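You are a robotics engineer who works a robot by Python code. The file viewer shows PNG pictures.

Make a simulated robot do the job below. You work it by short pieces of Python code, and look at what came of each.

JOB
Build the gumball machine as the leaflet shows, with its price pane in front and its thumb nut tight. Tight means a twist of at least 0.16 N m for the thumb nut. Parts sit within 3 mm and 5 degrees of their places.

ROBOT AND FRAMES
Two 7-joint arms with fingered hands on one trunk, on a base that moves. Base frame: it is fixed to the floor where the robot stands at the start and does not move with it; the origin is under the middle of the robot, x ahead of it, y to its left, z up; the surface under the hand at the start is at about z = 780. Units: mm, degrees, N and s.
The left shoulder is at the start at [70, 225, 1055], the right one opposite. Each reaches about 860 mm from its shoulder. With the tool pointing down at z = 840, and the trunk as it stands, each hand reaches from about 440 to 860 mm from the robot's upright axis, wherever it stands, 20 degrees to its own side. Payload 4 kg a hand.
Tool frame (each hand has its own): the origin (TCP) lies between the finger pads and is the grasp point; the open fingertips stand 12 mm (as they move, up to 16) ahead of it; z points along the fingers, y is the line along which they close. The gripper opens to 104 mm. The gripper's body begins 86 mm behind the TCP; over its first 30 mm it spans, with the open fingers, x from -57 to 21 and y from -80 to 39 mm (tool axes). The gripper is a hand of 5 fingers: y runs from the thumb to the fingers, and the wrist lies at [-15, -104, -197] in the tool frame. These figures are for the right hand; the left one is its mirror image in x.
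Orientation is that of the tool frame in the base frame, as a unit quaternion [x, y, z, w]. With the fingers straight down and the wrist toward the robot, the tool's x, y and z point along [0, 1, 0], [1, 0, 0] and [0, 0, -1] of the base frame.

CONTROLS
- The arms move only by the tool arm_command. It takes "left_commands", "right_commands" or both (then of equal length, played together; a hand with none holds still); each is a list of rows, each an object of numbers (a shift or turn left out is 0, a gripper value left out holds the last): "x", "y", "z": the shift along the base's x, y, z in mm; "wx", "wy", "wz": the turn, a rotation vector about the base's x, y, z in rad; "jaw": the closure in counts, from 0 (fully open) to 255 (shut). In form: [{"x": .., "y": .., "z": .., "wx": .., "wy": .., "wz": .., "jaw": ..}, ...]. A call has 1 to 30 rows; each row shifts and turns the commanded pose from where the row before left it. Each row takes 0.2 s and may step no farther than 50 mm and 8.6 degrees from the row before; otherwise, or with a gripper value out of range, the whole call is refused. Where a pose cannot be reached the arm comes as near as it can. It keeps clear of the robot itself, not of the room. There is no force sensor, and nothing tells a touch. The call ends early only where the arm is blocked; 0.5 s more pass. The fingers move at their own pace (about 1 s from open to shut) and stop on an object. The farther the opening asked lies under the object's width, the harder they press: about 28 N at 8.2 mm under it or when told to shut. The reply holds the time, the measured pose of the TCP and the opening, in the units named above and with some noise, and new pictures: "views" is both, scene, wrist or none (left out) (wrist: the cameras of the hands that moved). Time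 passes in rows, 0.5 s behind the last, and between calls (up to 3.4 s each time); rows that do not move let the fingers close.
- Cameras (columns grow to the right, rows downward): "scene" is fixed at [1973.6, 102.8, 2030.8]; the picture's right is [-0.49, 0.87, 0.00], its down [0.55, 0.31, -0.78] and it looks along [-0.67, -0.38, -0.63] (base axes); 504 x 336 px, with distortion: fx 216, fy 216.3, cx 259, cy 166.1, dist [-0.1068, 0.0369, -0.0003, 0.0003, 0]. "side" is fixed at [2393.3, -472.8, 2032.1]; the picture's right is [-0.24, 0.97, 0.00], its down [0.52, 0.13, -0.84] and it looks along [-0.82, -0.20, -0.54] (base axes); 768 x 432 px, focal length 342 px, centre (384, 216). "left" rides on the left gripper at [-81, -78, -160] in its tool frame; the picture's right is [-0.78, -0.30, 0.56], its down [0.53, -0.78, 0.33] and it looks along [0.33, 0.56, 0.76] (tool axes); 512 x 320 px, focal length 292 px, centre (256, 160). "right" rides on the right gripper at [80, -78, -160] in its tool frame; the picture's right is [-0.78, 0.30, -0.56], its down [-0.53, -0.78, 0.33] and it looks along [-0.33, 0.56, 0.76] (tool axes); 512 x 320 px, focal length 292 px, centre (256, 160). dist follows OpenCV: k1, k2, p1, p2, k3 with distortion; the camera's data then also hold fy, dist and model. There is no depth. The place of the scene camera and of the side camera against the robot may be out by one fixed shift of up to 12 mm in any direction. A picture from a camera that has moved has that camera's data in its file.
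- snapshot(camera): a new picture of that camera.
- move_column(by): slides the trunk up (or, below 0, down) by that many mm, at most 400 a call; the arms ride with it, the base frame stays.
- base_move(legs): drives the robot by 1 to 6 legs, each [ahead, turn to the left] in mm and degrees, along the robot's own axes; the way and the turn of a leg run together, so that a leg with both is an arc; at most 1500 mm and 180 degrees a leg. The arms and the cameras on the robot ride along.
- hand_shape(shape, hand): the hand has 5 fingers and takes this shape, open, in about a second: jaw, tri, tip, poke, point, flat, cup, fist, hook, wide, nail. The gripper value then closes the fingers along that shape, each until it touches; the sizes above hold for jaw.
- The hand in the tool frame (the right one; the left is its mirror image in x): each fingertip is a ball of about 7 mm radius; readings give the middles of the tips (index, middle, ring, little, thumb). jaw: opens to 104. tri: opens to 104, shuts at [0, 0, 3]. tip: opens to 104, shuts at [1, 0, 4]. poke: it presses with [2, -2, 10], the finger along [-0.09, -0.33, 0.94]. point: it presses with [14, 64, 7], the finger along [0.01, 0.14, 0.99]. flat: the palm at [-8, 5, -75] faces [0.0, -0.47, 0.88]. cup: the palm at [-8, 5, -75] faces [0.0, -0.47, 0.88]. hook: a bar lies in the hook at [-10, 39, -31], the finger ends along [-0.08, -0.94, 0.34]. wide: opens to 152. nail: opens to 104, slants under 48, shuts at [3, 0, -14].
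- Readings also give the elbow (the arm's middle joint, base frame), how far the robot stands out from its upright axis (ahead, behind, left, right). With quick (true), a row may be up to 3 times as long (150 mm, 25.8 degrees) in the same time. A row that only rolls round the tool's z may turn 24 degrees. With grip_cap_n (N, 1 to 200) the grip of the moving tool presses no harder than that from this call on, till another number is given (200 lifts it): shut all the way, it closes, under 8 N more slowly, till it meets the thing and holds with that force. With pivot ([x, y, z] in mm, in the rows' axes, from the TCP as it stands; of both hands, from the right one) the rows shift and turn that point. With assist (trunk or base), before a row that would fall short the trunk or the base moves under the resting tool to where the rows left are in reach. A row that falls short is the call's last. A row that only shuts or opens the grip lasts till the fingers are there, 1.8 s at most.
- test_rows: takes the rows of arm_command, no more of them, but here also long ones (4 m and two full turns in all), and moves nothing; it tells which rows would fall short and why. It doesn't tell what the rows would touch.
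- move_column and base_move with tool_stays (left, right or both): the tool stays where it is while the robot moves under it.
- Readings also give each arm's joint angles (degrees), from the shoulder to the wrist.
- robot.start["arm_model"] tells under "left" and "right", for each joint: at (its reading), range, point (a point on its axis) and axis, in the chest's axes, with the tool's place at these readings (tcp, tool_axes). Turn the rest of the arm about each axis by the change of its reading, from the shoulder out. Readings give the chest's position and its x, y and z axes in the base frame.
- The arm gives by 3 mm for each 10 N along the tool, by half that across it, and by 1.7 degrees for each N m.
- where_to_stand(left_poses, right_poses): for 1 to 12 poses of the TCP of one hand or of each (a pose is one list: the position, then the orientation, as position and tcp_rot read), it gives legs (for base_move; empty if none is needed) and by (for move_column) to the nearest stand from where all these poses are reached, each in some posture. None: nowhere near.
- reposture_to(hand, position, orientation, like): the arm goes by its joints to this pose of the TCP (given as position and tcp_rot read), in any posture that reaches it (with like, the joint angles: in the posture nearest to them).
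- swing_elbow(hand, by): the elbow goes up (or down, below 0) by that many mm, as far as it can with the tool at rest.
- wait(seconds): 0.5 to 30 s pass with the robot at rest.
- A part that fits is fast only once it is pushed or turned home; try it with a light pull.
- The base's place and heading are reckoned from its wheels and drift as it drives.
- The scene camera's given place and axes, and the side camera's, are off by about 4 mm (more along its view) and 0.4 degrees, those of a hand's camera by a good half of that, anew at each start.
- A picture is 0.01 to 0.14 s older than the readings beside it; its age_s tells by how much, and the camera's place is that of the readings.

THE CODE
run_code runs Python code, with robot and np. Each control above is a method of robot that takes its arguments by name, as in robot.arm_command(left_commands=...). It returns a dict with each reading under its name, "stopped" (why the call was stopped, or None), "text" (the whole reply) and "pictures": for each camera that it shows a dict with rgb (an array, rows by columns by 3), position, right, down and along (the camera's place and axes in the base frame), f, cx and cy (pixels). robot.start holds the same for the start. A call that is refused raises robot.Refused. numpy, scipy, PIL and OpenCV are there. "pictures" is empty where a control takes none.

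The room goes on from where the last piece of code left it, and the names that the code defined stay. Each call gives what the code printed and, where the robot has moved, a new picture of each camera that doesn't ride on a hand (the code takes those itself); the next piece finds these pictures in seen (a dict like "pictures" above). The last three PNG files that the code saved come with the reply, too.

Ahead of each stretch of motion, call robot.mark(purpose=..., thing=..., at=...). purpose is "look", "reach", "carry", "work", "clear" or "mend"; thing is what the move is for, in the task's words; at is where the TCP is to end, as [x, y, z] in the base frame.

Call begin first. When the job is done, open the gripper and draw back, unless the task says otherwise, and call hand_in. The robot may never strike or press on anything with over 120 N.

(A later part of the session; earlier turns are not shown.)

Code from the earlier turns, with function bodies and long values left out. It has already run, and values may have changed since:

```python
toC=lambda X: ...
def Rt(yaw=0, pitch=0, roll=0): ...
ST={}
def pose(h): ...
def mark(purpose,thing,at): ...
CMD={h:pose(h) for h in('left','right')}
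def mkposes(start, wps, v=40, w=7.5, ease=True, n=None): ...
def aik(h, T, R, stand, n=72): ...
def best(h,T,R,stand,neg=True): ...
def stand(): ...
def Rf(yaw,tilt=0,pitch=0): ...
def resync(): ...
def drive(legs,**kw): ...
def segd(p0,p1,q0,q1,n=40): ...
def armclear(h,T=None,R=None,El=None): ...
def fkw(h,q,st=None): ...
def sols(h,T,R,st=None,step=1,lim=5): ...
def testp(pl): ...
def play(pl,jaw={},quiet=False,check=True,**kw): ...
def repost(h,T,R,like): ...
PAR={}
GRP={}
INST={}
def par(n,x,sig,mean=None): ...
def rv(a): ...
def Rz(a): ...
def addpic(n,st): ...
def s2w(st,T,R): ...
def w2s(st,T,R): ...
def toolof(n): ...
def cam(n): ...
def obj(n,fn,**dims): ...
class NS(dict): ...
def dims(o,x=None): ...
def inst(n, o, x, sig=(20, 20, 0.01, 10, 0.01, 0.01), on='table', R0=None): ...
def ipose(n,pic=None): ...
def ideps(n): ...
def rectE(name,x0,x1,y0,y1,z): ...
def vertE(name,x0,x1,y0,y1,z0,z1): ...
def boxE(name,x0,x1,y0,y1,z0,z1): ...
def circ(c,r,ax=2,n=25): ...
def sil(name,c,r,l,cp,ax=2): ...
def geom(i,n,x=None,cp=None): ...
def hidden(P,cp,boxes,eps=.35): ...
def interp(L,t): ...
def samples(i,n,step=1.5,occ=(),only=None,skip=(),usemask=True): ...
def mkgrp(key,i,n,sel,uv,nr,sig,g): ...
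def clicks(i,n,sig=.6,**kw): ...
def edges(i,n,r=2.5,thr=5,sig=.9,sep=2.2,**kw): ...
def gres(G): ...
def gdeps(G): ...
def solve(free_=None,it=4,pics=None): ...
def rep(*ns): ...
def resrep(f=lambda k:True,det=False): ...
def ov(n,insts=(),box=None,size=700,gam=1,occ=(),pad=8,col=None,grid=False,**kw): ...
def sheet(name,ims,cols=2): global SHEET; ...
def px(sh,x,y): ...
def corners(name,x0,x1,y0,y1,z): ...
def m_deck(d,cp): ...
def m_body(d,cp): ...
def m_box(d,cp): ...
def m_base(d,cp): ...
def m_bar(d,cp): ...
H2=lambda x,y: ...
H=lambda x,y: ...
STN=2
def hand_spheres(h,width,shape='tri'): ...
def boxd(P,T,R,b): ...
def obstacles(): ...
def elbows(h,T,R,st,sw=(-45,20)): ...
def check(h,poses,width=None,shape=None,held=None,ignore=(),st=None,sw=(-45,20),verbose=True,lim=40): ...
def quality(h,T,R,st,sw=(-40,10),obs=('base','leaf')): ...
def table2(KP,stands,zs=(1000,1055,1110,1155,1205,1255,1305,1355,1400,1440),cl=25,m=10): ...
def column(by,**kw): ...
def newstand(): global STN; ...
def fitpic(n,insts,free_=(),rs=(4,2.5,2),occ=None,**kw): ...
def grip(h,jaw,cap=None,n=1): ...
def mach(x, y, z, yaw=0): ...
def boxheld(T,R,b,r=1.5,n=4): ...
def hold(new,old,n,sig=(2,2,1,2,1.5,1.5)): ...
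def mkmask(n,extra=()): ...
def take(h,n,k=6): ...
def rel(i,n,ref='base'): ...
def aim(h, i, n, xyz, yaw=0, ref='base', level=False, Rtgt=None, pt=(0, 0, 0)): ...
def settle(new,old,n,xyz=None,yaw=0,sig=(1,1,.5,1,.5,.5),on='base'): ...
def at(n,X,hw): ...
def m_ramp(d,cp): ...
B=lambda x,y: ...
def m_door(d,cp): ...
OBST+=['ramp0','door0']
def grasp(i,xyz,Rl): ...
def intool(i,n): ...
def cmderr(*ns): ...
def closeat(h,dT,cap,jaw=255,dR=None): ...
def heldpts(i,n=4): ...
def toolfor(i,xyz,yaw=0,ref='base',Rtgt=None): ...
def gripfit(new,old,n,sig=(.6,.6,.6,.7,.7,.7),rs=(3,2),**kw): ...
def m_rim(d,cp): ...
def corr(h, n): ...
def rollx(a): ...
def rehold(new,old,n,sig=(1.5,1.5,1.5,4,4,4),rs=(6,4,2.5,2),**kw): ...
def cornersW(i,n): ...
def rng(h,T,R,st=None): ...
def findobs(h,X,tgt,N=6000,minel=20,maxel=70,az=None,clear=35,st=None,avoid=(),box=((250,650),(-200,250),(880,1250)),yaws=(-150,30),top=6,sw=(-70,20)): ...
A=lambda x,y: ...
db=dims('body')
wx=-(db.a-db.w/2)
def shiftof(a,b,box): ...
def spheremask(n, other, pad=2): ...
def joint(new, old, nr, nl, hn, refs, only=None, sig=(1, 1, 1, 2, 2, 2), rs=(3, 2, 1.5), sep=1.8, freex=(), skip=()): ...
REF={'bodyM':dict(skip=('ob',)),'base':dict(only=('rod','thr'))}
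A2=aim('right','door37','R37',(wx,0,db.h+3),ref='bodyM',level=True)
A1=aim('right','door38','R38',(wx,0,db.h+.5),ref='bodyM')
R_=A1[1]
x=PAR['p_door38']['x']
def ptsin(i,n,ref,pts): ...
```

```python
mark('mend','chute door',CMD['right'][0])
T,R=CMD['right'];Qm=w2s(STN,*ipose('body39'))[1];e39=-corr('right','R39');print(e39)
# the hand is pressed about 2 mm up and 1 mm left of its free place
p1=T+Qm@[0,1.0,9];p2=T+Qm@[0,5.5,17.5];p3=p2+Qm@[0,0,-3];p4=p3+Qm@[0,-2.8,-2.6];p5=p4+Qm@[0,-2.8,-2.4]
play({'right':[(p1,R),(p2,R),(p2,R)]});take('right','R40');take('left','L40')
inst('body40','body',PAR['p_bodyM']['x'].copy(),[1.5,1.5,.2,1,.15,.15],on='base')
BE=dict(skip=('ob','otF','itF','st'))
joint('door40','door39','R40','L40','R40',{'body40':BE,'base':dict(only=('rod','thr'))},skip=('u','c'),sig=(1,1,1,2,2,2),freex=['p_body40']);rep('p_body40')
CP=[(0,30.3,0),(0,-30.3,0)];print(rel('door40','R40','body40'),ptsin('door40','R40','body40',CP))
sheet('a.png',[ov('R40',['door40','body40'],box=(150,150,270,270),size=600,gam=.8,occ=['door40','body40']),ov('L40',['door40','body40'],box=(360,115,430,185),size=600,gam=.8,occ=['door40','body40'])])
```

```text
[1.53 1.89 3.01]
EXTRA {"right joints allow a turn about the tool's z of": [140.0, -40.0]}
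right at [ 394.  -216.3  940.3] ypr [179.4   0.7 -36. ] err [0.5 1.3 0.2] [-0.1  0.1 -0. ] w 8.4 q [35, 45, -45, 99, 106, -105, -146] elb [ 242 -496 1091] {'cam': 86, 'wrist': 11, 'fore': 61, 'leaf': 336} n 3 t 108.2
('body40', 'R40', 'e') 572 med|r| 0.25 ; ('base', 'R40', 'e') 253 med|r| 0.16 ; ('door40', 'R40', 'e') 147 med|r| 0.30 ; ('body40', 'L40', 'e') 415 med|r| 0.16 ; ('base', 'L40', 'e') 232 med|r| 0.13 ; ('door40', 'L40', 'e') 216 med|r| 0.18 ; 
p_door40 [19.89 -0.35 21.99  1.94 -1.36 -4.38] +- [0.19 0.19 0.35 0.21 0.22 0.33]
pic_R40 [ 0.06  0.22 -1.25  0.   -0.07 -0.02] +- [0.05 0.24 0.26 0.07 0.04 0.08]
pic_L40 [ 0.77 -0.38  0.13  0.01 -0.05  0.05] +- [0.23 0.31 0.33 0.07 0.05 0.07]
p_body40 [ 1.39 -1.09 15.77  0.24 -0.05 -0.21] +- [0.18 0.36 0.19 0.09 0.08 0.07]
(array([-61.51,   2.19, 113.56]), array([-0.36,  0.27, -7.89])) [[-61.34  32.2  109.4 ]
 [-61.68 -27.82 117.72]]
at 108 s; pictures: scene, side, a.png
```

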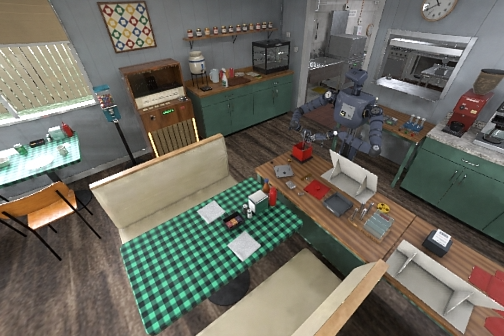

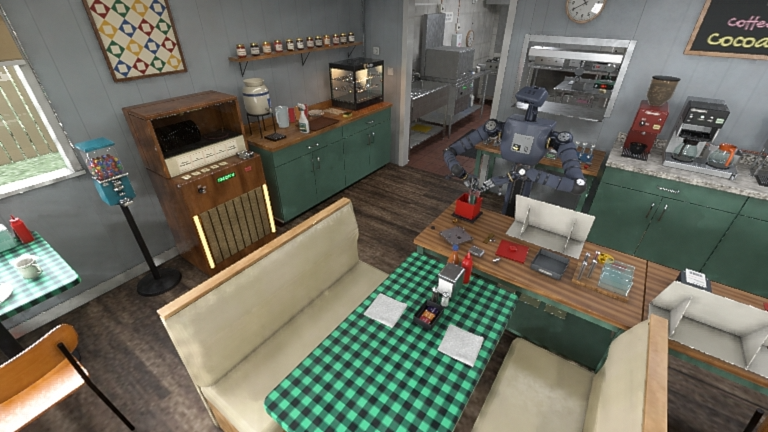

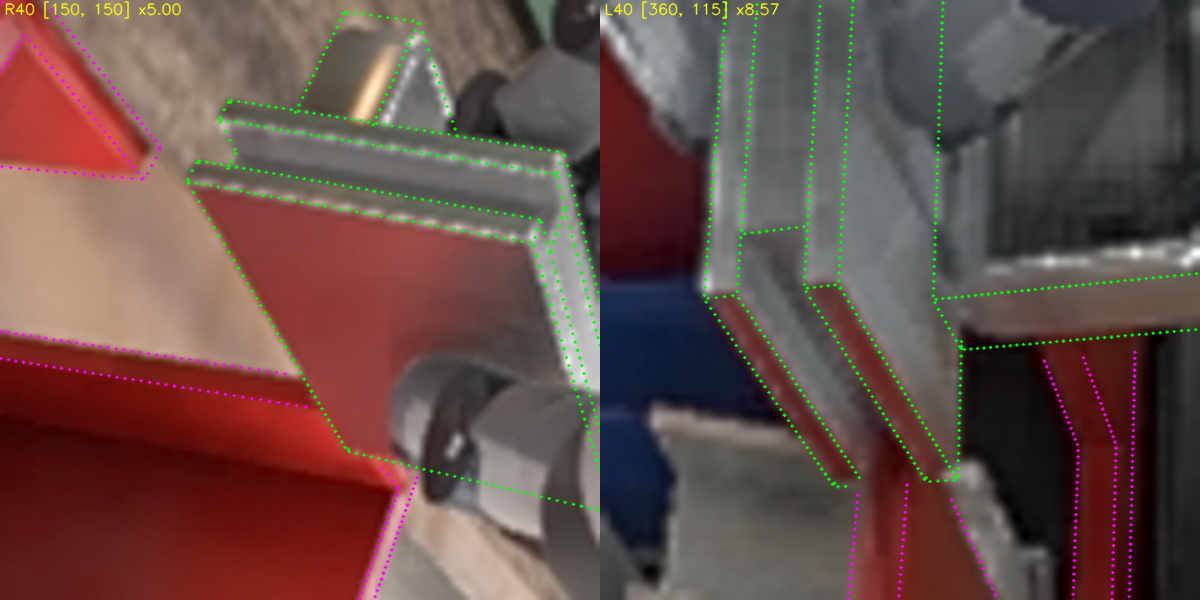

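```python
Rr=rollx(-3.4);pt=(0,30.3,0)
a1=aim('right','door40','R40',(wx,28.8,110.5),ref='body40',level=True,Rtgt=Rr,pt=pt);a2=(a1[0]+[0,0,-4.3],a1[1]);a3=(a2[0]+Qm@[0,2.6,-.5],a1[1])
print(check('right',[a3],width=9,verbose=False,lim=15))
play({'right':[a1,a2,a3]});take('right','R41');take('left','L41')
joint('door41','door40','R41','L41','R41',{'body40':BE,'base':dict(only=('rod','thr'))},skip=('u','c'),sig=(1,1,1,2,2,2))
print(rel('door41','R41','body40'),ptsin('door41','R41','body40',CP));cmderr('R40','R41')
sheet('a.png',[ov('R41',['door41','body40'],box=(160,155,220,215),size=600,gam=.8,occ=['door41','body40']),ov('L41',['door41','body40'],box=(360,125,420,185),size=600,gam=.8,occ=['door41','body40'])])
```

```text
{}
EXTRA {"right joints allow a turn about the tool's z of": [150.0, -30.0]}
right at [ 395.3 -220.9  935.5] ypr [179.6   0.1 -40.5] err [0.8 0.3 1.3] [-0.1 -0.1 -0.2] w 8.4 q [34, 47, -44, 98, 108, -103, -151] elb [ 236 -501 1094] {'cam': 100, 'wrist': 23, 'fore': 75, 'leaf': 351} n 3 t 109.2
('body40', 'R41', 'e') 572 med|r| 0.34 ; ('base', 'R41', 'e') 212 med|r| 0.15 ; ('door41', 'R41', 'e') 150 med|r| 0.30 ; ('body40', 'L41', 'e') 409 med|r| 0.18 ; ('base', 'L41', 'e') 232 med|r| 0.17 ; ('door41', 'L41', 'e') 190 med|r| 0.21 ; 
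p_door41 [19.96 -0.24 21.86  0.54 -0.54 -0.56] +- [0.19 0.16 0.29 0.2  0.21 0.35]
pic_R41 [-0.21 -0.5  -1.    0.04 -0.11  0.06] +- [0.04 0.13 0.12 0.05 0.04 0.05]
pic_L41 [ 0.82 -0.51  0.05  0.03 -0.    0.06] +- [0.17 0.19 0.28 0.06 0.04 0.06]
(array([-60.23,   0.3 , 109.32]), array([-0.28,  0.48, -2.83])) [[-60.1   30.57 107.83]
 [-60.37 -29.96 110.82]]
R40 seen-cmd [ 0.73  1.18 -1.45] [-0.07  0.11  0.06] reads [0.5 1.3 0.2] [ 0.8  0.6 -0.6]
R41 seen-cmd [0.66 0.56 0.39] [-0.05 -0.19 -0.15] reads [0.8 0.3 1.3] [1.  1.9 1.5]
at 109 s; pictures: scene, side, a.png
```

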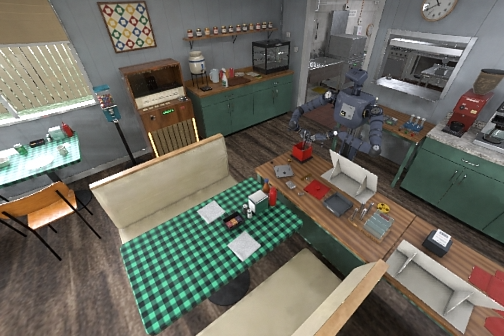

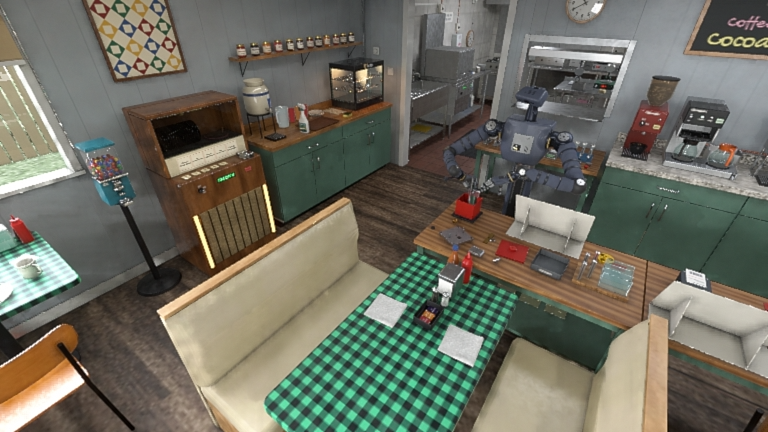

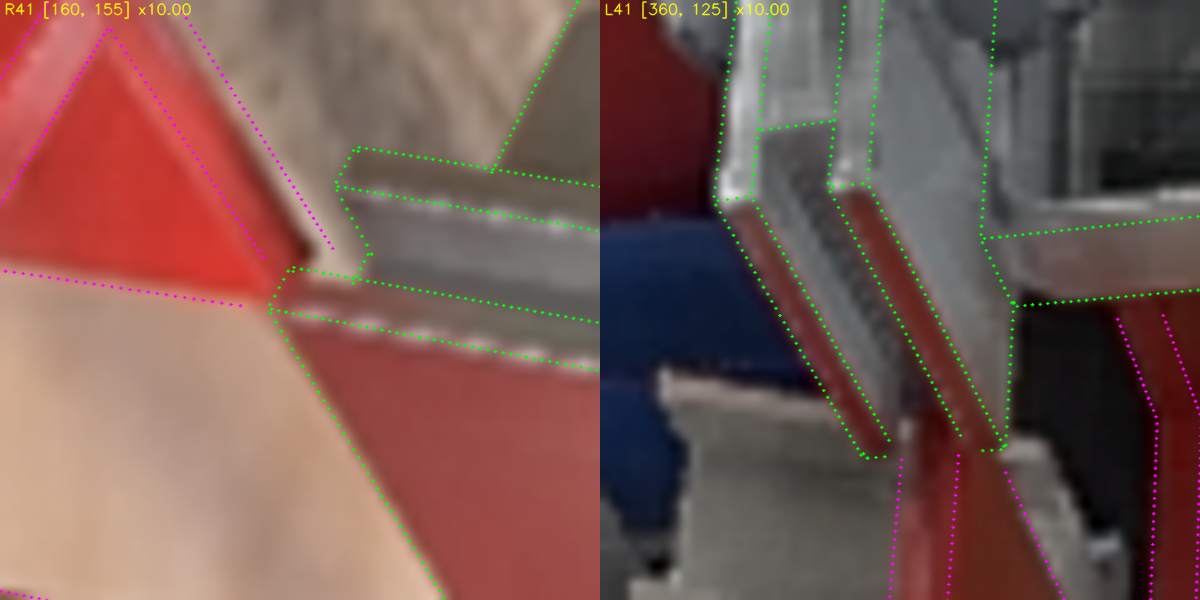

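```python
T,R=CMD['right']
play({'right':[(T+Qm@[0,0.1,-1.3],R),(T+Qm@[0,1.0,-2.2],R),(T+Qm@[0,1.0,-4.5],R),(T+Qm@[0,.8,-8],R)]});take('right','R42');take('left','L42')
joint('door42','door41','R42','L42','R42',{'body40':BE,'base':dict(only=('rod','thr'))},skip=('u','c'),sig=(2,2,2,4,4,4),rs=(4,3,2,1.5))
print(rel('door42','R42','body40'),ptsin('door42','R42','body40',CP));cmderr('R42')
sheet('a.png',[ov('R42',['door42','body40'],box=(160,150,280,270),size=600,gam=.8,occ=['door42','body40']),ov('L42',['door42','body40'],box=(345,75,455,185),size=600,gam=.8,occ=['door42','body40'])])
```

```text
EXTRA {"right joints allow a turn about the tool's z of": [160.0, -30.0]}
right at [ 394.6 -221.5  926.9] ypr [179.7   0.  -40.6] err [-0.  -1.2  0.7] [ 0.  -0.2 -0.2] w 8.4 q [33, 47, -45, 97, 107, -102, -152] elb [ 231 -499 1089] {'cam': 101, 'wrist': 24, 'fore': 76, 'leaf': 351} n 4 t 110.3
('body40', 'R42', 'e') 516 med|r| 0.36 ; ('base', 'R42', 'e') 179 med|r| 0.12 ; ('door42', 'R42', 'e') 136 med|r| 0.33 ; ('body40', 'L42', 'e') 418 med|r| 0.16 ; ('base', 'L42', 'e') 235 med|r| 0.16 ; ('door42', 'L42', 'e') 209 med|r| 0.27 ; 
p_door42 [19.91  0.09 22.52  0.38  0.33  0.02] +- [0.2  0.18 0.3  0.22 0.24 0.36]
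pic_R42 [ 0.61 -0.54 -0.85 -0.01 -0.08  0.08] +- [0.05 0.13 0.11 0.05 0.05 0.06]
pic_L42 [ 0.82 -0.62  0.11  0.06 -0.02  0.06] +- [0.17 0.18 0.28 0.06 0.04 0.06]
(array([-60.85,   0.1 , 100.39]), array([-0.72,  0.43, -2.81])) [[-60.48  30.36  98.9 ]
 [-61.22 -30.16 101.87]]
R42 seen-cmd [ 0.28 -1.02 -0.09] [-0.01 -0.24 -0.09] reads [-0.  -1.2  0.7] [-0.6  0.3  0.8]
at 110 s; pictures: scene, side, a.png
```

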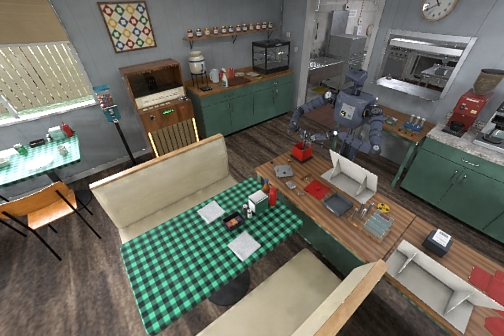

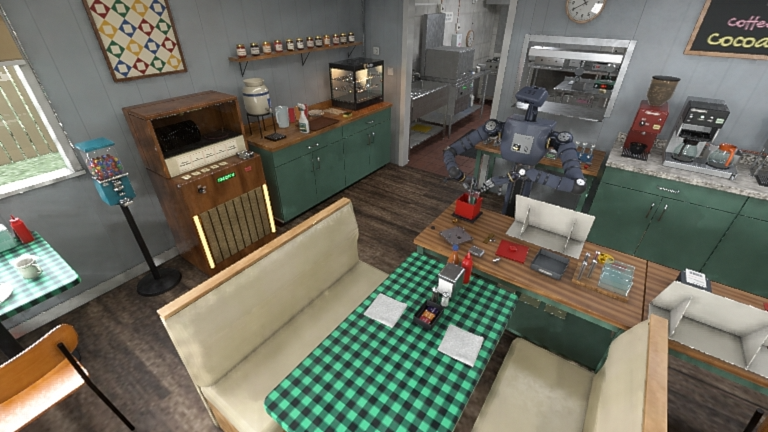

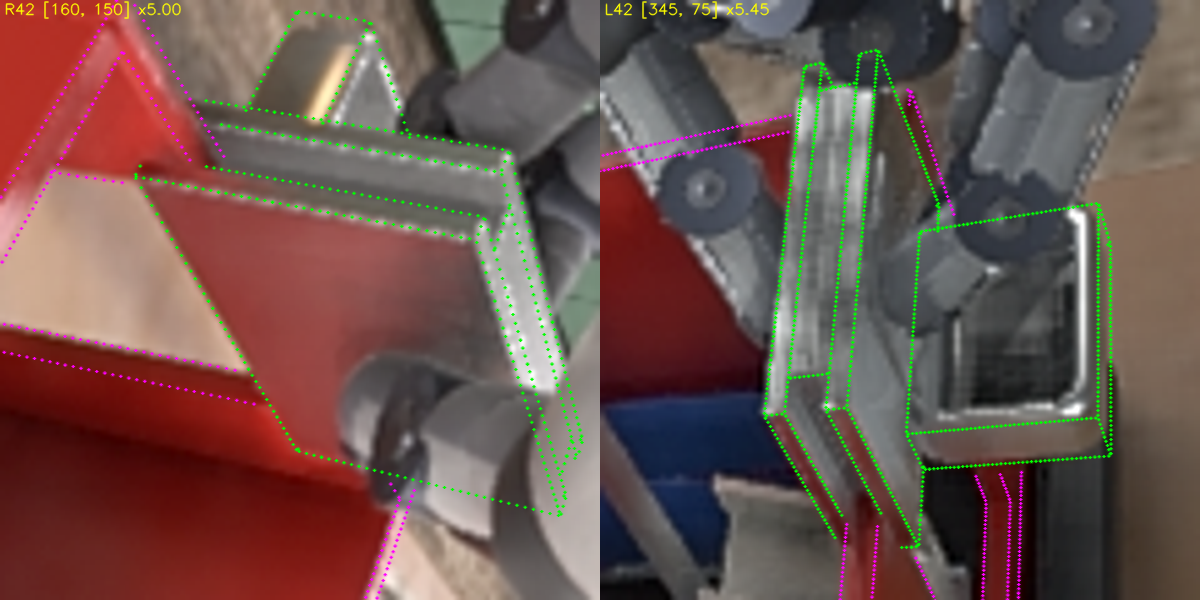

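```python
for zb in(60,52,45,40):
    a=aim('right','door42','R42',(wx-.2,0,zb),ref='body40',level=True,Rtgt=rollx(-.5));print(zb,check('right',[a],width=22,verbose=False,lim=25,sw=(-60,20)))
```

```text
60 {'hand-base': (22, 0, 12), 'hand-bodyM': (14, 0, 13)}
52 {'hand-base': (22, 0, 12), 'hand-bodyM': (9, 0, 13)}
45 {'hand-base': (22, 0, 12), 'hand-bodyM': (6, 0, 13)}
40 {'hand-base': (22, 0, 12), 'hand-rampM': (23, 0, 11), 'hand-bodyM': (2, 0, 10)}
at 110 s; pictures: none, as the robot has not moved
```

```python
mark('carry','chute door',CMD['right'][0]-[0,0,52])
wp=[aim('right','door42','R42',(wx-.2,0,zb),ref='body40',level=True,Rtgt=rollx(ro)) for zb,ro in((95,-1.6),(85,-.6),(70,-.4),(56,-.4),(48,-.4))]
play({'right':wp});take('left','L43');grip('right',200);take('left','L44')
T,R=CMD['right'];mark('clear','chute door',T+[0,-30,90])
dd=dims('door');inst('doorM','door',[wx,0,db.sb,0,0,0],[.5,.5,1.5,.5,.5,.5],on='bodyM')
sheet('a.png',[ov('L43',['doorM'],box=(330,80,460,240),size=700,gam=.7,occ=['bodyM']),ov('L44',['doorM'],box=(330,80,460,240),size=700,gam=.7,occ=['bodyM'])])
```

```text
EXTRA {"right joints allow a turn about the tool's z of": [180.0, -10.0]}
right at [ 395.  -221.6  873.7] ypr [-179.4   -0.5  -43. ] err [-0.   0.1 -0.1] [ 0.  -0.2  0.1] w 9.7 q [30, 44, -46, 89, 103, -101, -163] elb [ 228 -486 1073] {'cam': 106, 'wrist': 27, 'fore': 81, 'leaf': 354} n 5 t 111.7
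right w 24.0 [[8.5, 18.2, 3.8], [-9.1, 18.8, 4.4], [-25.2, -6.9, -58.2], [-36.4, -9.1, -65.7], [0.3, -19.6, 3.6]] t 113.0 None {}
at 113 s; pictures: scene, side, a.png
```

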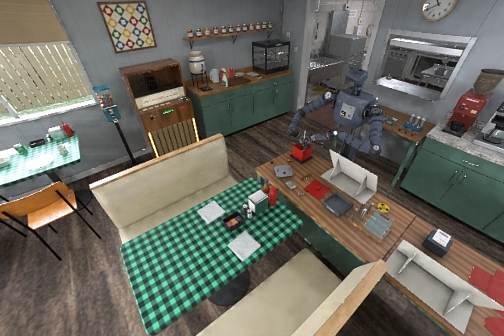

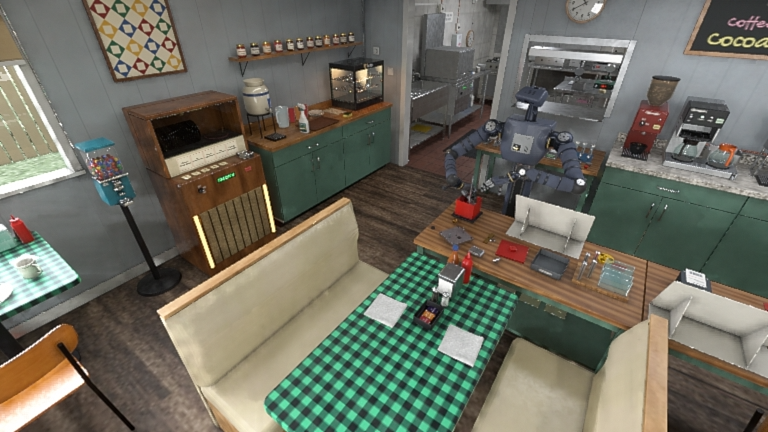

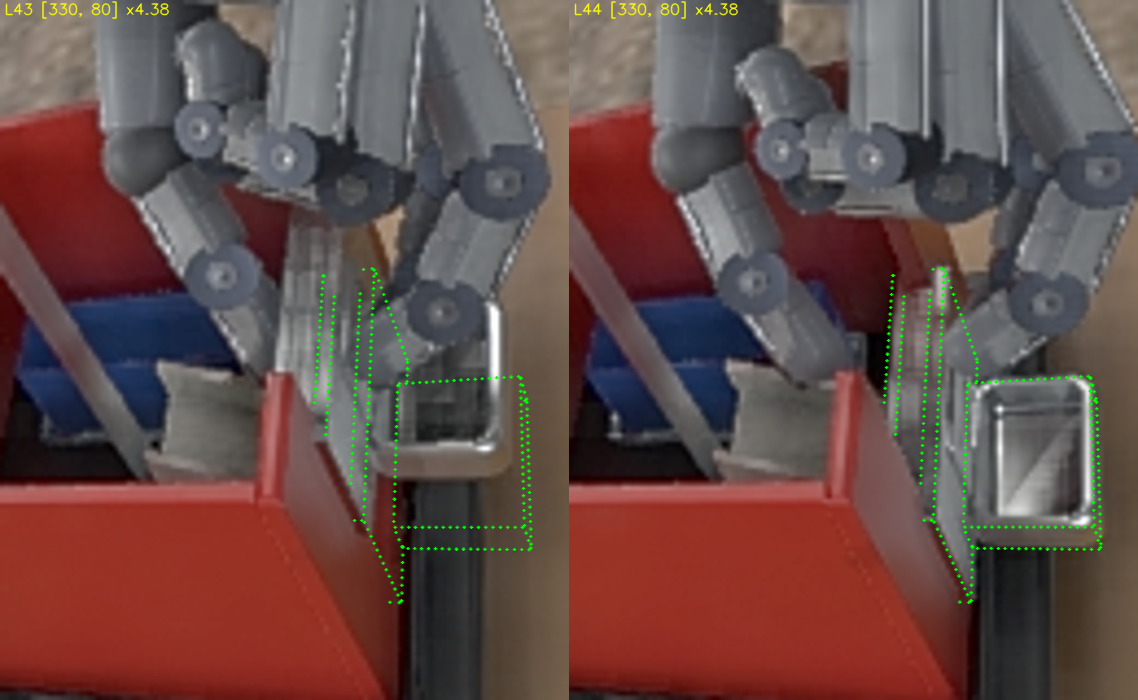

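```python
OBST.append('doorM')
ps=mkposes(CMD['right'],[(T+[0,-3,55],R),(T+[-10,-60,100],Rf(168,-40))],45);check('right',ps,width=24,lim=20,sw=(-60,20));play({'right':ps});take('left','L45');take('right','R45')
Xc=[828,-3,795];Xk=[827,113,795]
sheet('a.png',[ov(n,[],box=at(n,Xc,hw),size=480) for n,hw in(('right0',30),('L3',24),('R4',28),('R20',30),('R19',28),('R8',40))],cols=3)
sheet('b.png',[ov(n,[],box=at(n,Xk,hw),size=360) for n,hw in(('left0',22),('L3',14),('R20',18),('R33',18))],cols=4)
```

```text
check 5 {'hand-bodyM': (17, 0, 13)}
EXTRA {"right joints allow a turn about the tool's z of": [160.0, -40.0]}
right at [ 385.9 -281.6  973.6] ypr [168.1   0.1 -39.9] err [ 0.9  0.1 -0.2] [-0.1  0.1  0.1] w 24.1 q [28, 60, -36, 104, 116, -98, -148] elb [ 182 -551 1136] {'cam': 174, 'wrist': 93, 'fore': 149, 'leaf': 433} n 5 t 114.5
at 115 s; pictures: scene, side, a.png, b.png
```

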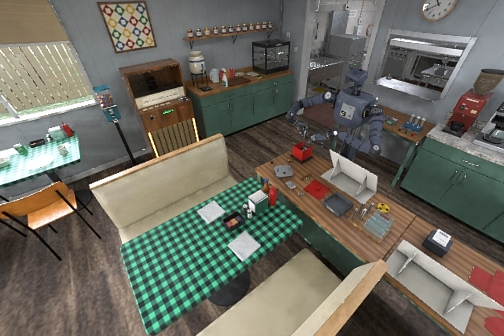

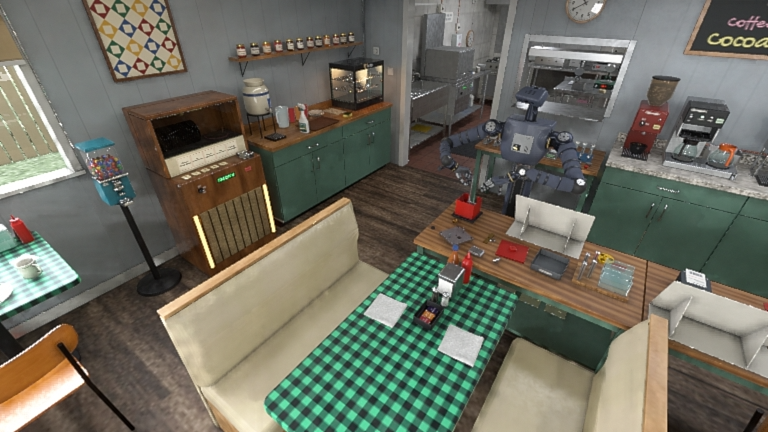

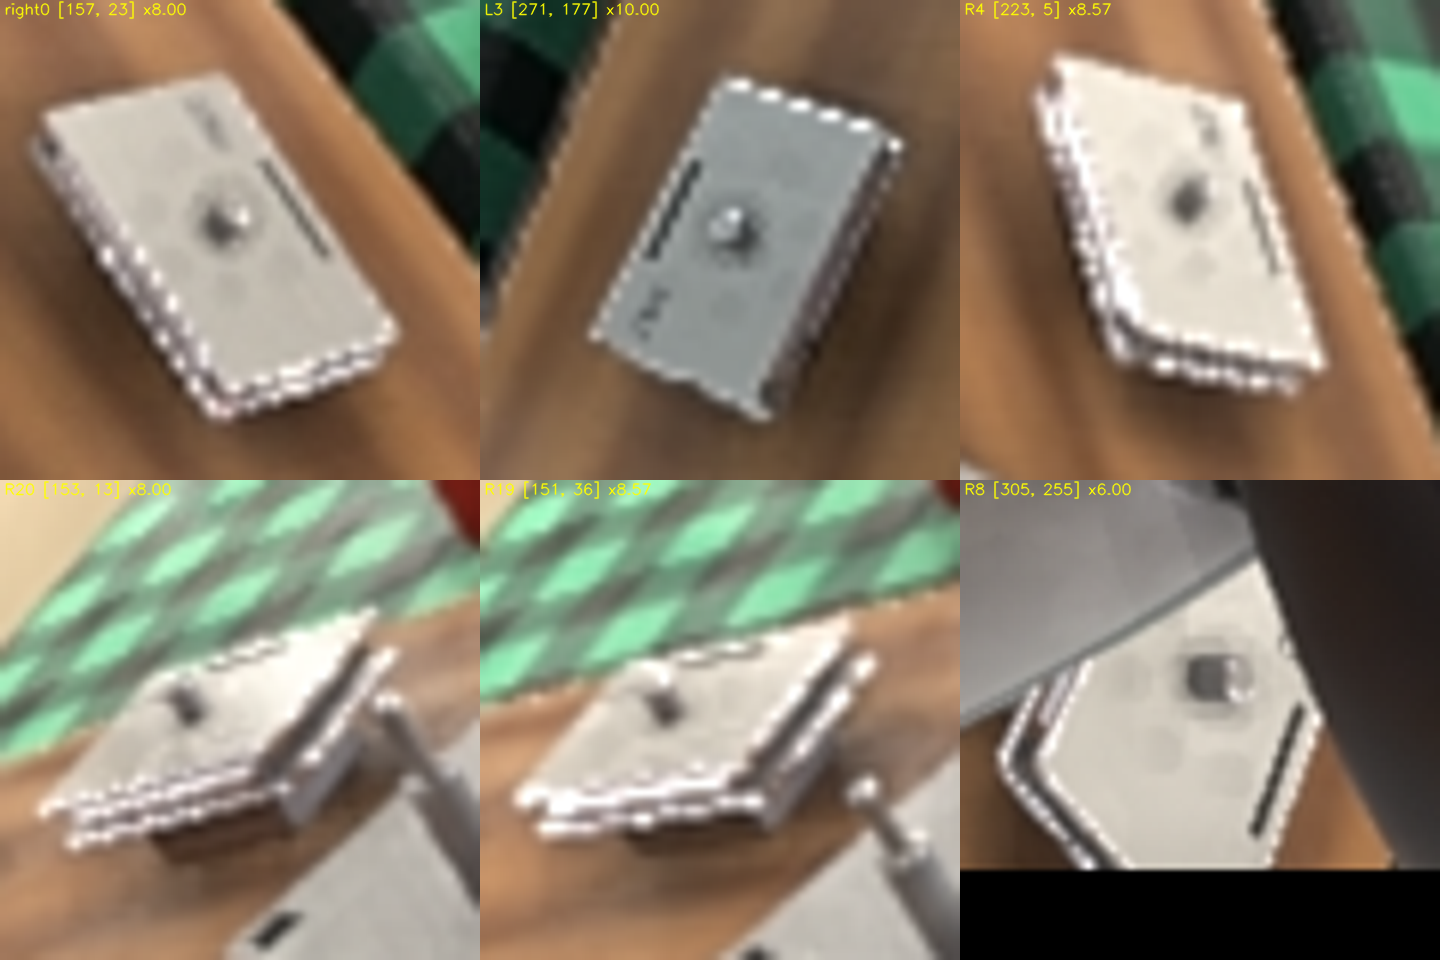

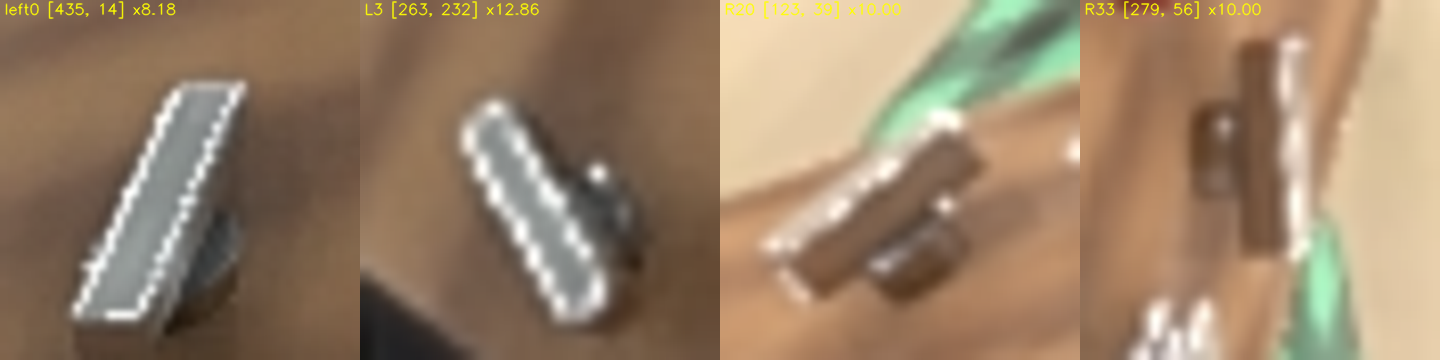

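```python
def m_coin(d,cp):
    w,t,g,h,c=d.w,d.t,d.g,d.h,d.c
    e={**boxE('f',-t,-g,-w,w,0,h),**boxE('k',g,t,-w,w,0,h),'ctL':[(-g,c,h),(g,c,h)],'ctR':[(-g,-c,h),(g,-c,h)],'cbL':[(-g,c,0),(g,c,0)],'cbR':[(-g,-c,0),(g,-c,0)],**boxE('u',t,d.bx,-d.by,d.by,d.b0,d.b1),**boxE('s',-d.sl,-t,-d.sw,d.sw,d.sz-d.sw,d.sz+d.sw)}
    return dict(e=e,b=[(-t,-g,-w,w,0,h),(g,t,-w,w,0,h),(-g-1,g+1,-c,c,0,h),(t,d.bx,-d.by,d.by,d.b0,d.b1),(-d.sl,-t,-d.sw,d.sw,d.sz-d.sw,d.sz+d.sw)],p={**corners('o',-t,t,-w,w,h),**corners('b',-t,t,-w,w,0),'tip':(-d.sl,0,d.sz),'root':(-t,0,d.sz),**corners('u',t,d.bx,-d.by,d.by,d.b0),**corners('v',t,d.bx,-d.by,d.by,d.b1)})
obj('coin',m_coin,w=(37,.3),t=(6.07,.15),g=(3.04,.1),h=(53,3),c=(30.2,.3),bx=(20,4),by=(22,4),b0=(8,4),b1=(46,4),sl=(16,3),sw=(3.5,1),sz=(25,4))
RL=np.array([[0,0,1],[0,1,0],[-1,0,0.]]);inst('coin0','coin',[795,-3,20,-4,0,0],[20,20,6,10,.01,.01],R0=RL)
A=lambda x,y:px('a',x,y);B=lambda x,y:px('b',x,y)
clicks('coin0','right0',bFL=A(45,114),oFL=A(220,70),oFR=A(399,331),bFR=A(232,392),bBR=A(218,415),tip=A(240,214))
clicks('coin0','L3',oFR=A(727,77),oFL=A(588,335),bFL=A(752,406),bBL=A(768,418),bBR=A(900,145),tip=A(726,222))
clicks('coin0','R4',bFL=A(1057,58),oFL=A(1243,105),oFR=A(1325,367),oBR=A(1298,392),bBR=A(1118,357))
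clicks('coin0','R20',bFL=A(42,808),bBL=A(70,846),oFR=A(375,608),oBR=A(394,652),bBR=A(290,792),uBR=A(300,830),uBL=A(168,866),vBR=A(360,756))
clicks('coin0','R19',bFL=A(516,797),bBL=A(538,830),oFR=A(850,618),oBR=A(875,660),uBR=A(770,830),tip=A(652,670))
clicks('coin0','R8',bFR=A(1038,757),bBR=A(1001,756),oFR=A(1322,716),tip=A(1243,678),root=A(1203,677)) if False else None
def m_crank(d,cp):
    e={**boxE('o',-d.x1,-d.x0,-d.l,d.l,-d.w,d.w),'hub0':circ((0,0,0),d.r,0),'hub1':circ((-d.x0,0,0),d.r,0),**sil('hs',(-d.x0,0,0),d.r,d.x0,cp,0)}
    r=d.r*.8
    return dict(e=e,b=[(-d.x1,-d.x0,-d.l,d.l,-d.w,d.w),(-d.x0,0,-r,r,-r,r)],p={a+b+c:(x,y,z) for a,x in(('f',-d.x1),('k',-d.x0)) for b,y in(('L',d.l),('R',-d.l)) for c,z in(('u',d.w),('d',-d.w))})
obj('crank',m_crank,x0=(11,3),x1=(21,4),l=(23,2),w=(5,1.5),r=(10,2));inst('crank0','crank',[827,113,0,60,0,0],R0=RL)
clicks('crank0','left0',fRu=B(180,82),fRd=B(245,83),fLd=B(140,317),fLu=B(74,317),kLu=B(76,352))
clicks('crank0','L3',fRu=B(461,128),fRd=B(497,98),fLd=B(607,297),fLu=B(568,327))
clicks('crank0','R20',fRd=B(955,118),kRd=B(986,165),kLd=B(815,301),fLd=B(778,262),sig=1)
clicks('crank0','R33',kLd=B(1240,40),kRd=B(1240,256),fLd=B(1280,38),fRd=B(1282,258),sig=1)
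solve(['d_coin','p_coin0','d_crank','p_crank0'],it=6);rep('d_coin','p_coin0','d_crank','p_crank0');resrep(lambda k:k[0] in('coin0','crank0'))
sheet('a.png',[ov('R20',['coin0'],size=400),ov('R8',['coin0'],size=400),ov('left0',['crank0'],size=400),ov('R20',['crank0'],size=400)],cols=4)
```

```text
d_coin w=36.81(0.21) t=5.89(0.13) g=3.04(0.10) h=52.65(0.64) c=30.20(0.30) bx=20.14(0.70) by=21.61(0.89) b0=9.19(1.00) b1=40.21(1.68) sl=14.99(1.02) sw=3.50(1.00) sz=24.50(1.11)
p_coin0 [791.32  -2.11  20.35  -4.63   0.     0.  ] +- [0.55 0.4  0.42 0.43 0.01 0.01]
d_crank x0=10.78(0.89) x1=21.54(0.78) l=23.13(0.35) w=4.87(0.30) r=10.00(2.00)
p_crank0 [820.79 117.45   0.    59.16   0.     0.  ] +- [0.63 0.28 0.01 0.8  0.01 0.01]
('coin0', 'right0', 'c') 12 med|r| 0.35 ; ('coin0', 'L3', 'c') 12 med|r| 0.34 ; ('coin0', 'R4', 'c') 10 med|r| 0.33 ; ('coin0', 'R20', 'c') 16 med|r| 0.29 ; ('coin0', 'R19', 'c') 12 med|r| 0.28 ; ('crank0', 'left0', 'c') 10 med|r| 0.15 ; ('crank0', 'L3', 'c') 8 med|r| 0.51 ; ('crank0', 'R20', 'c') 8 med|r| 0.11 ; ('crank0', 'R33', 'c') 8 med|r| 0.41 ;
at 115 s; pictures: a.png
```

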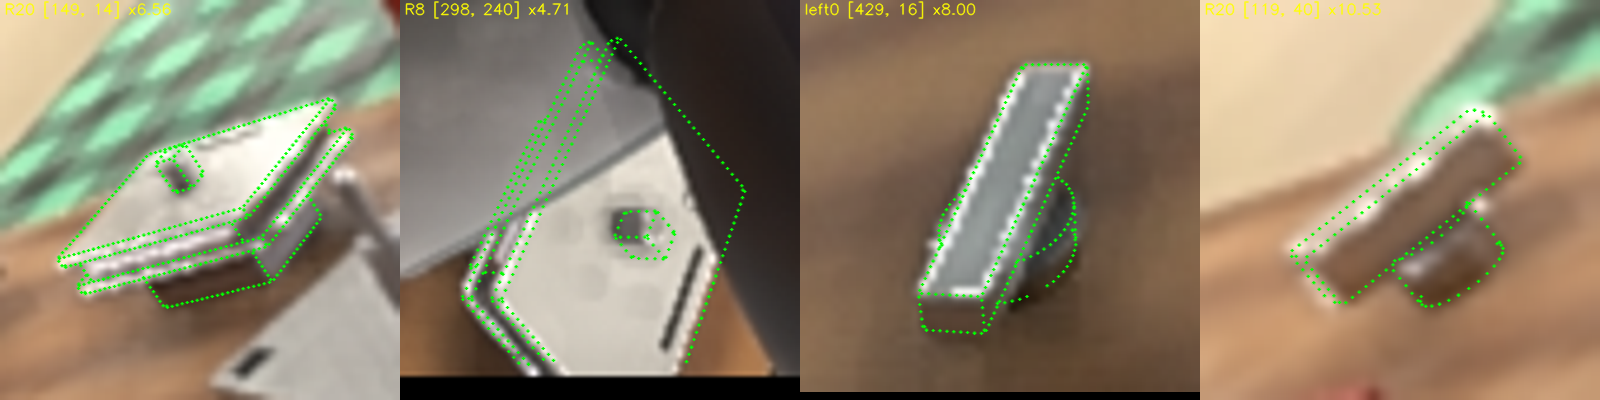

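```python
OO=obstacles()
def Rin(i,Rl): return ipose(i)[1]@Rl
RfrontL=Rf(-90,90);RfrontR=Rf(90,-90)   # tool along +x, index finger lowest
def coinpose(i,h,tau):
    T,R=ipose(i);Rl=Rf(-90,90+tau) if h=='left' else Rf(90,-90-tau);return T+R@[-3.5,0,38],R@Rl
inst('coinM','coin',[wx,0,db.sb+43,0,0,0],[.5,.5,1.5,.5,.5,.5],on='bodyM');inst('coinU','coin',[wx,0,db.h+3,0,0,0],.1,on='bodyM')
KP=[]
for h in('left','right'):
    for tau in(0,15,30): KP.append(('coin %s %d'%(h[0],tau),h,*coinpose('coin0',h,tau)))
T,R=ipose('crank0')
KP+=[('crank l len','left',T+[0,0,20],Rt(-31)),('crank l wid','left',T+[0,0,20],Rt(59)),('crank r len','right',T+[0,0,20],Rt(-31)),('crank r wid','right',T+[0,0,20],Rt(59)),('crank r t30','right',T+[0,0,20],Rf(-31,30))]
table2(KP,[(22,-43,-30),(22,-43,-50),(22,-43,50),(22,-43,65),(22,-43,80),(80,-55,-25),(80,-70,-45),(130,-65,-20),(130,-80,-35),(90,-10,50)],zs=(1000,1055,1110,1155,1205,1255,1281,1305,1355,1400,1440),cl=20)
KP=[]
for h in('left','right'):
    for tau in(0,15,30): KP.append(('place %s %d'%(h[0],tau),h,*coinpose('coinU',h,tau)))
table2(KP,[(22,-43,0),(22,-43,-15),(22,-43,-30),(22,-43,20),(-50,-30,0),(-50,-30,-15),(-50,-30,-30),(-100,-20,-15)],zs=(1000,1055,1110,1155,1205,1255,1281,1305,1355,1400,1440),cl=20)
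```

```text
(22,-43,-30)   (22,-43,-50)   (22,-43,50)    (22,-43,65)    (22,-43,80)    (80,-55,-25)   (80,-70,-45)   (130,-65,-20)  (130,-80,-35)  (90,-10,50)   
coin l 0            -              -              -              -              -              -        1281-1281( 40) 1255-1255( 30) 1281-1305( 43)       -       
coin l 15           -              -              -              -              -              -        1355-1355( 48) 1355-1355( 68) 1355-1400( 77)       -       
coin l 30           -        1355-1355( 32)       -              -              -        1355-1355( 30) 1400-1400( 45) 1400-1400( 57) 1400-1440( 72)       -       
coin r 0            -              -              -        1205-1255( 65) 1000-1255(104)       -              -              -              -        1281-1355(102)
coin r 15           -              -        1305-1305( 22) 1355-1355( 96) 1281-1305( 51)       -              -              -              -        1355-1400( 69)
coin r 30           -              -              -        1400-1400( 87) 1355-1355( 49)       -              -              -              -        1440-1440( 74)
crank l len         -        1355-1355( 20)       -              -              -              -        1400-1400( 38) 1400-1400( 36) 1440-1440( 58)       -       
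crank l wid         -        1355-1355( 26)       -              -              -        1355-1355( 38) 1400-1400( 44) 1355-1400( 63) 1400-1440( 69)       -       
crank r len         -              -        1000-1281( 61) 1000-1355( 76) 1000-1400( 68)       -              -              -              -        1000-1400( 83)
crank r wid         -              -        1255-1281( 72) 1205-1305( 80) 1000-1355( 94)       -              -              -              -        1281-1400(133)
crank r t30         -              -        1305-1355( 55) 1281-1400( 58) 1255-1440( 48)       -              -              -              -        1355-1440( 67)
              (22,-43,0)     (22,-43,-15)   (22,-43,-30)   (22,-43,20)    (-50,-30,0)    (-50,-30,-15)  (-50,-30,-30)  (-100,-20,-15)
place l 0     1205-1440(182) 1281-1440(145) 1355-1440(111) 1110-1400(196) 1055-1440(197) 1155-1440(186) 1255-1440(154) 1055-1440(197)
place l 15    1205-1440(163) 1255-1440(163) 1355-1440(131) 1055-1355(163) 1055-1400(163) 1155-1440(163) 1255-1440(163) 1055-1440(163)
place l 30    1205-1355(126) 1255-1400(126) 1305-1440(126) 1055-1281(126) 1055-1355(126) 1155-1400(126) 1255-1440(126) 1055-1355(126)
place r 0     1255-1440(197) 1205-1440(197) 1155-1440(197) 1255-1440(197) 1205-1440(197) 1155-1440(197) 1000-1440(197) 1000-1440(197)
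place r 15    1205-1440(163) 1155-1440(163) 1110-1440(163) 1205-1440(163) 1155-1440(163) 1110-1440(163) 1000-1440(163) 1000-1440(163)
place r 30    1155-1440(126) 1110-1440(126) 1055-1440(126) 1155-1440(126) 1110-1440(126) 1000-1440(126) 1000-1400(126) 1000-1400(126)
at 115 s; pictures: none, as the robot has not moved
```

```python
def sweep(legs,dz=0,held=None):
    st=stand();O=obstacles();res={};P={}
    for h in('left','right'):
        T,R=pose(h);S=hand_spheres(h,ST[h+'_gripper_width'],ST[h+'_shape']);s=1 if h=='left' else -1;Sh=Rz(st[2])@[70,225*s,0]+[st[0],st[1],st[3]];W=T+R@[15*s,-104,-197];El=toC(ST[h+'_elbow']);t=np.linspace(0,1,14)[:,None]
        P[h+' hand']=np.c_[S[:,:3]@R.T+T,S[:,3]];P[h+' arm']=np.c_[np.vstack([W+(El-W)*t,Sh+(El-Sh)*t]),np.full(28,52)]
        if held and h in held: P[h+' held']=np.c_[held[h][:,:3]@R.T+T,held[h][:,3]]
    o=np.array([st[0],st[1],0]);a=st[2];o0=o.copy()
    for L,dA in legs:
        for k in range(30):
            o=o+Rz(a+dA/60)@[L/30,0,0];a+=dA/30
            for nm,p in P.items():
                X=(p[:,:3]-o0)@Rz(a-st[2]).T+o+[0,0,dz]
                for on,bs in O.items():
                    d=min((boxd(X,*b)-p[:,3]).min() for b in bs)
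                    if d<60: res[nm+'-'+on]=min(res.get(nm+'-'+on,99),round(float(d)))
    print('sweep ends',o[:2].round(),round(a,1),res);return min(list(res.values())+[99])
OBST+=['coin0','crank0']
Gc,Rc=coinpose('coin0','right',0);mark('reach','coin plate',w2s(STN,Gc,Rc)[0])
pr=mkposes(CMD['right'],[((420,-420,1020),Rf(110,-22)),((470,-570,1030),Rf(35.4))],48,8.4);pl=mkposes(CMD['left'],[((480,-40,1115),Rt(-55,15,-3))],30,8)
check('right',pr,sw=(-70,20));play({'right':pr,'left':pl},{'right':25})
if sweep([[78,50]])>25: drive([[78,50]]);newstand()
```

```text
check 18 {}
EXTRA {"left joints allow a turn about the tool's z of": [200.0, -130.0], "right joints allow a turn about the tool's z of": [60.0, -130.0]}
right at [ 470.  -571.3 1030.4] ypr [35.3 -0.  -0.2] err [ 0.  -1.3  0.4] [-0.1 -0.1 -0.1] w 95.3 q [3, 101, -24, 89, 136, -45, -60] elb [ 105 -594 1333] {'cam': 337, 'wrist': 347, 'fore': 397, 'leaf': 681} n 18 t 118.8
left at [ 478.3  -40.9 1114. ] ypr [-55.2  14.8  -3.2] err [-1.7 -0.9 -1. ] [ 0.1  0.3 -0.2] w 103.5 q [68, 42, -66, 125, 63, -58, 28] elb [ 335  385 1192] {'cam': 282, 'wrist': 227, 'fore': 313, 'leaf': 156} n 18 t 118.8
sweep ends [ 92. -11.] 49.8 {'left hand-leaf': 48}
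left [ 387.81  337.77 1115.6 ] ypr [-5.52 15.03 -2.95] w 103.5 q [68.2, 41.9, -65.9, 125.5, 62.1, -57.9, 27.9] elb [ -30.35  505.97 1191.6 ]
right [ 784.15  -13.21 1030.9 ] ypr [84.93 -0.06 -0.25] w 95.3 q [2.8, 100.5, -24.1, 89.1, 135.4, -45.0, -60.4] elb [ 568.42 -305.19 1331.8 ]
t 121.9 chest [  93.29  -10.41 1279.9 ] head 49.1 stopped None
at 122 s; pictures: scene, side
```

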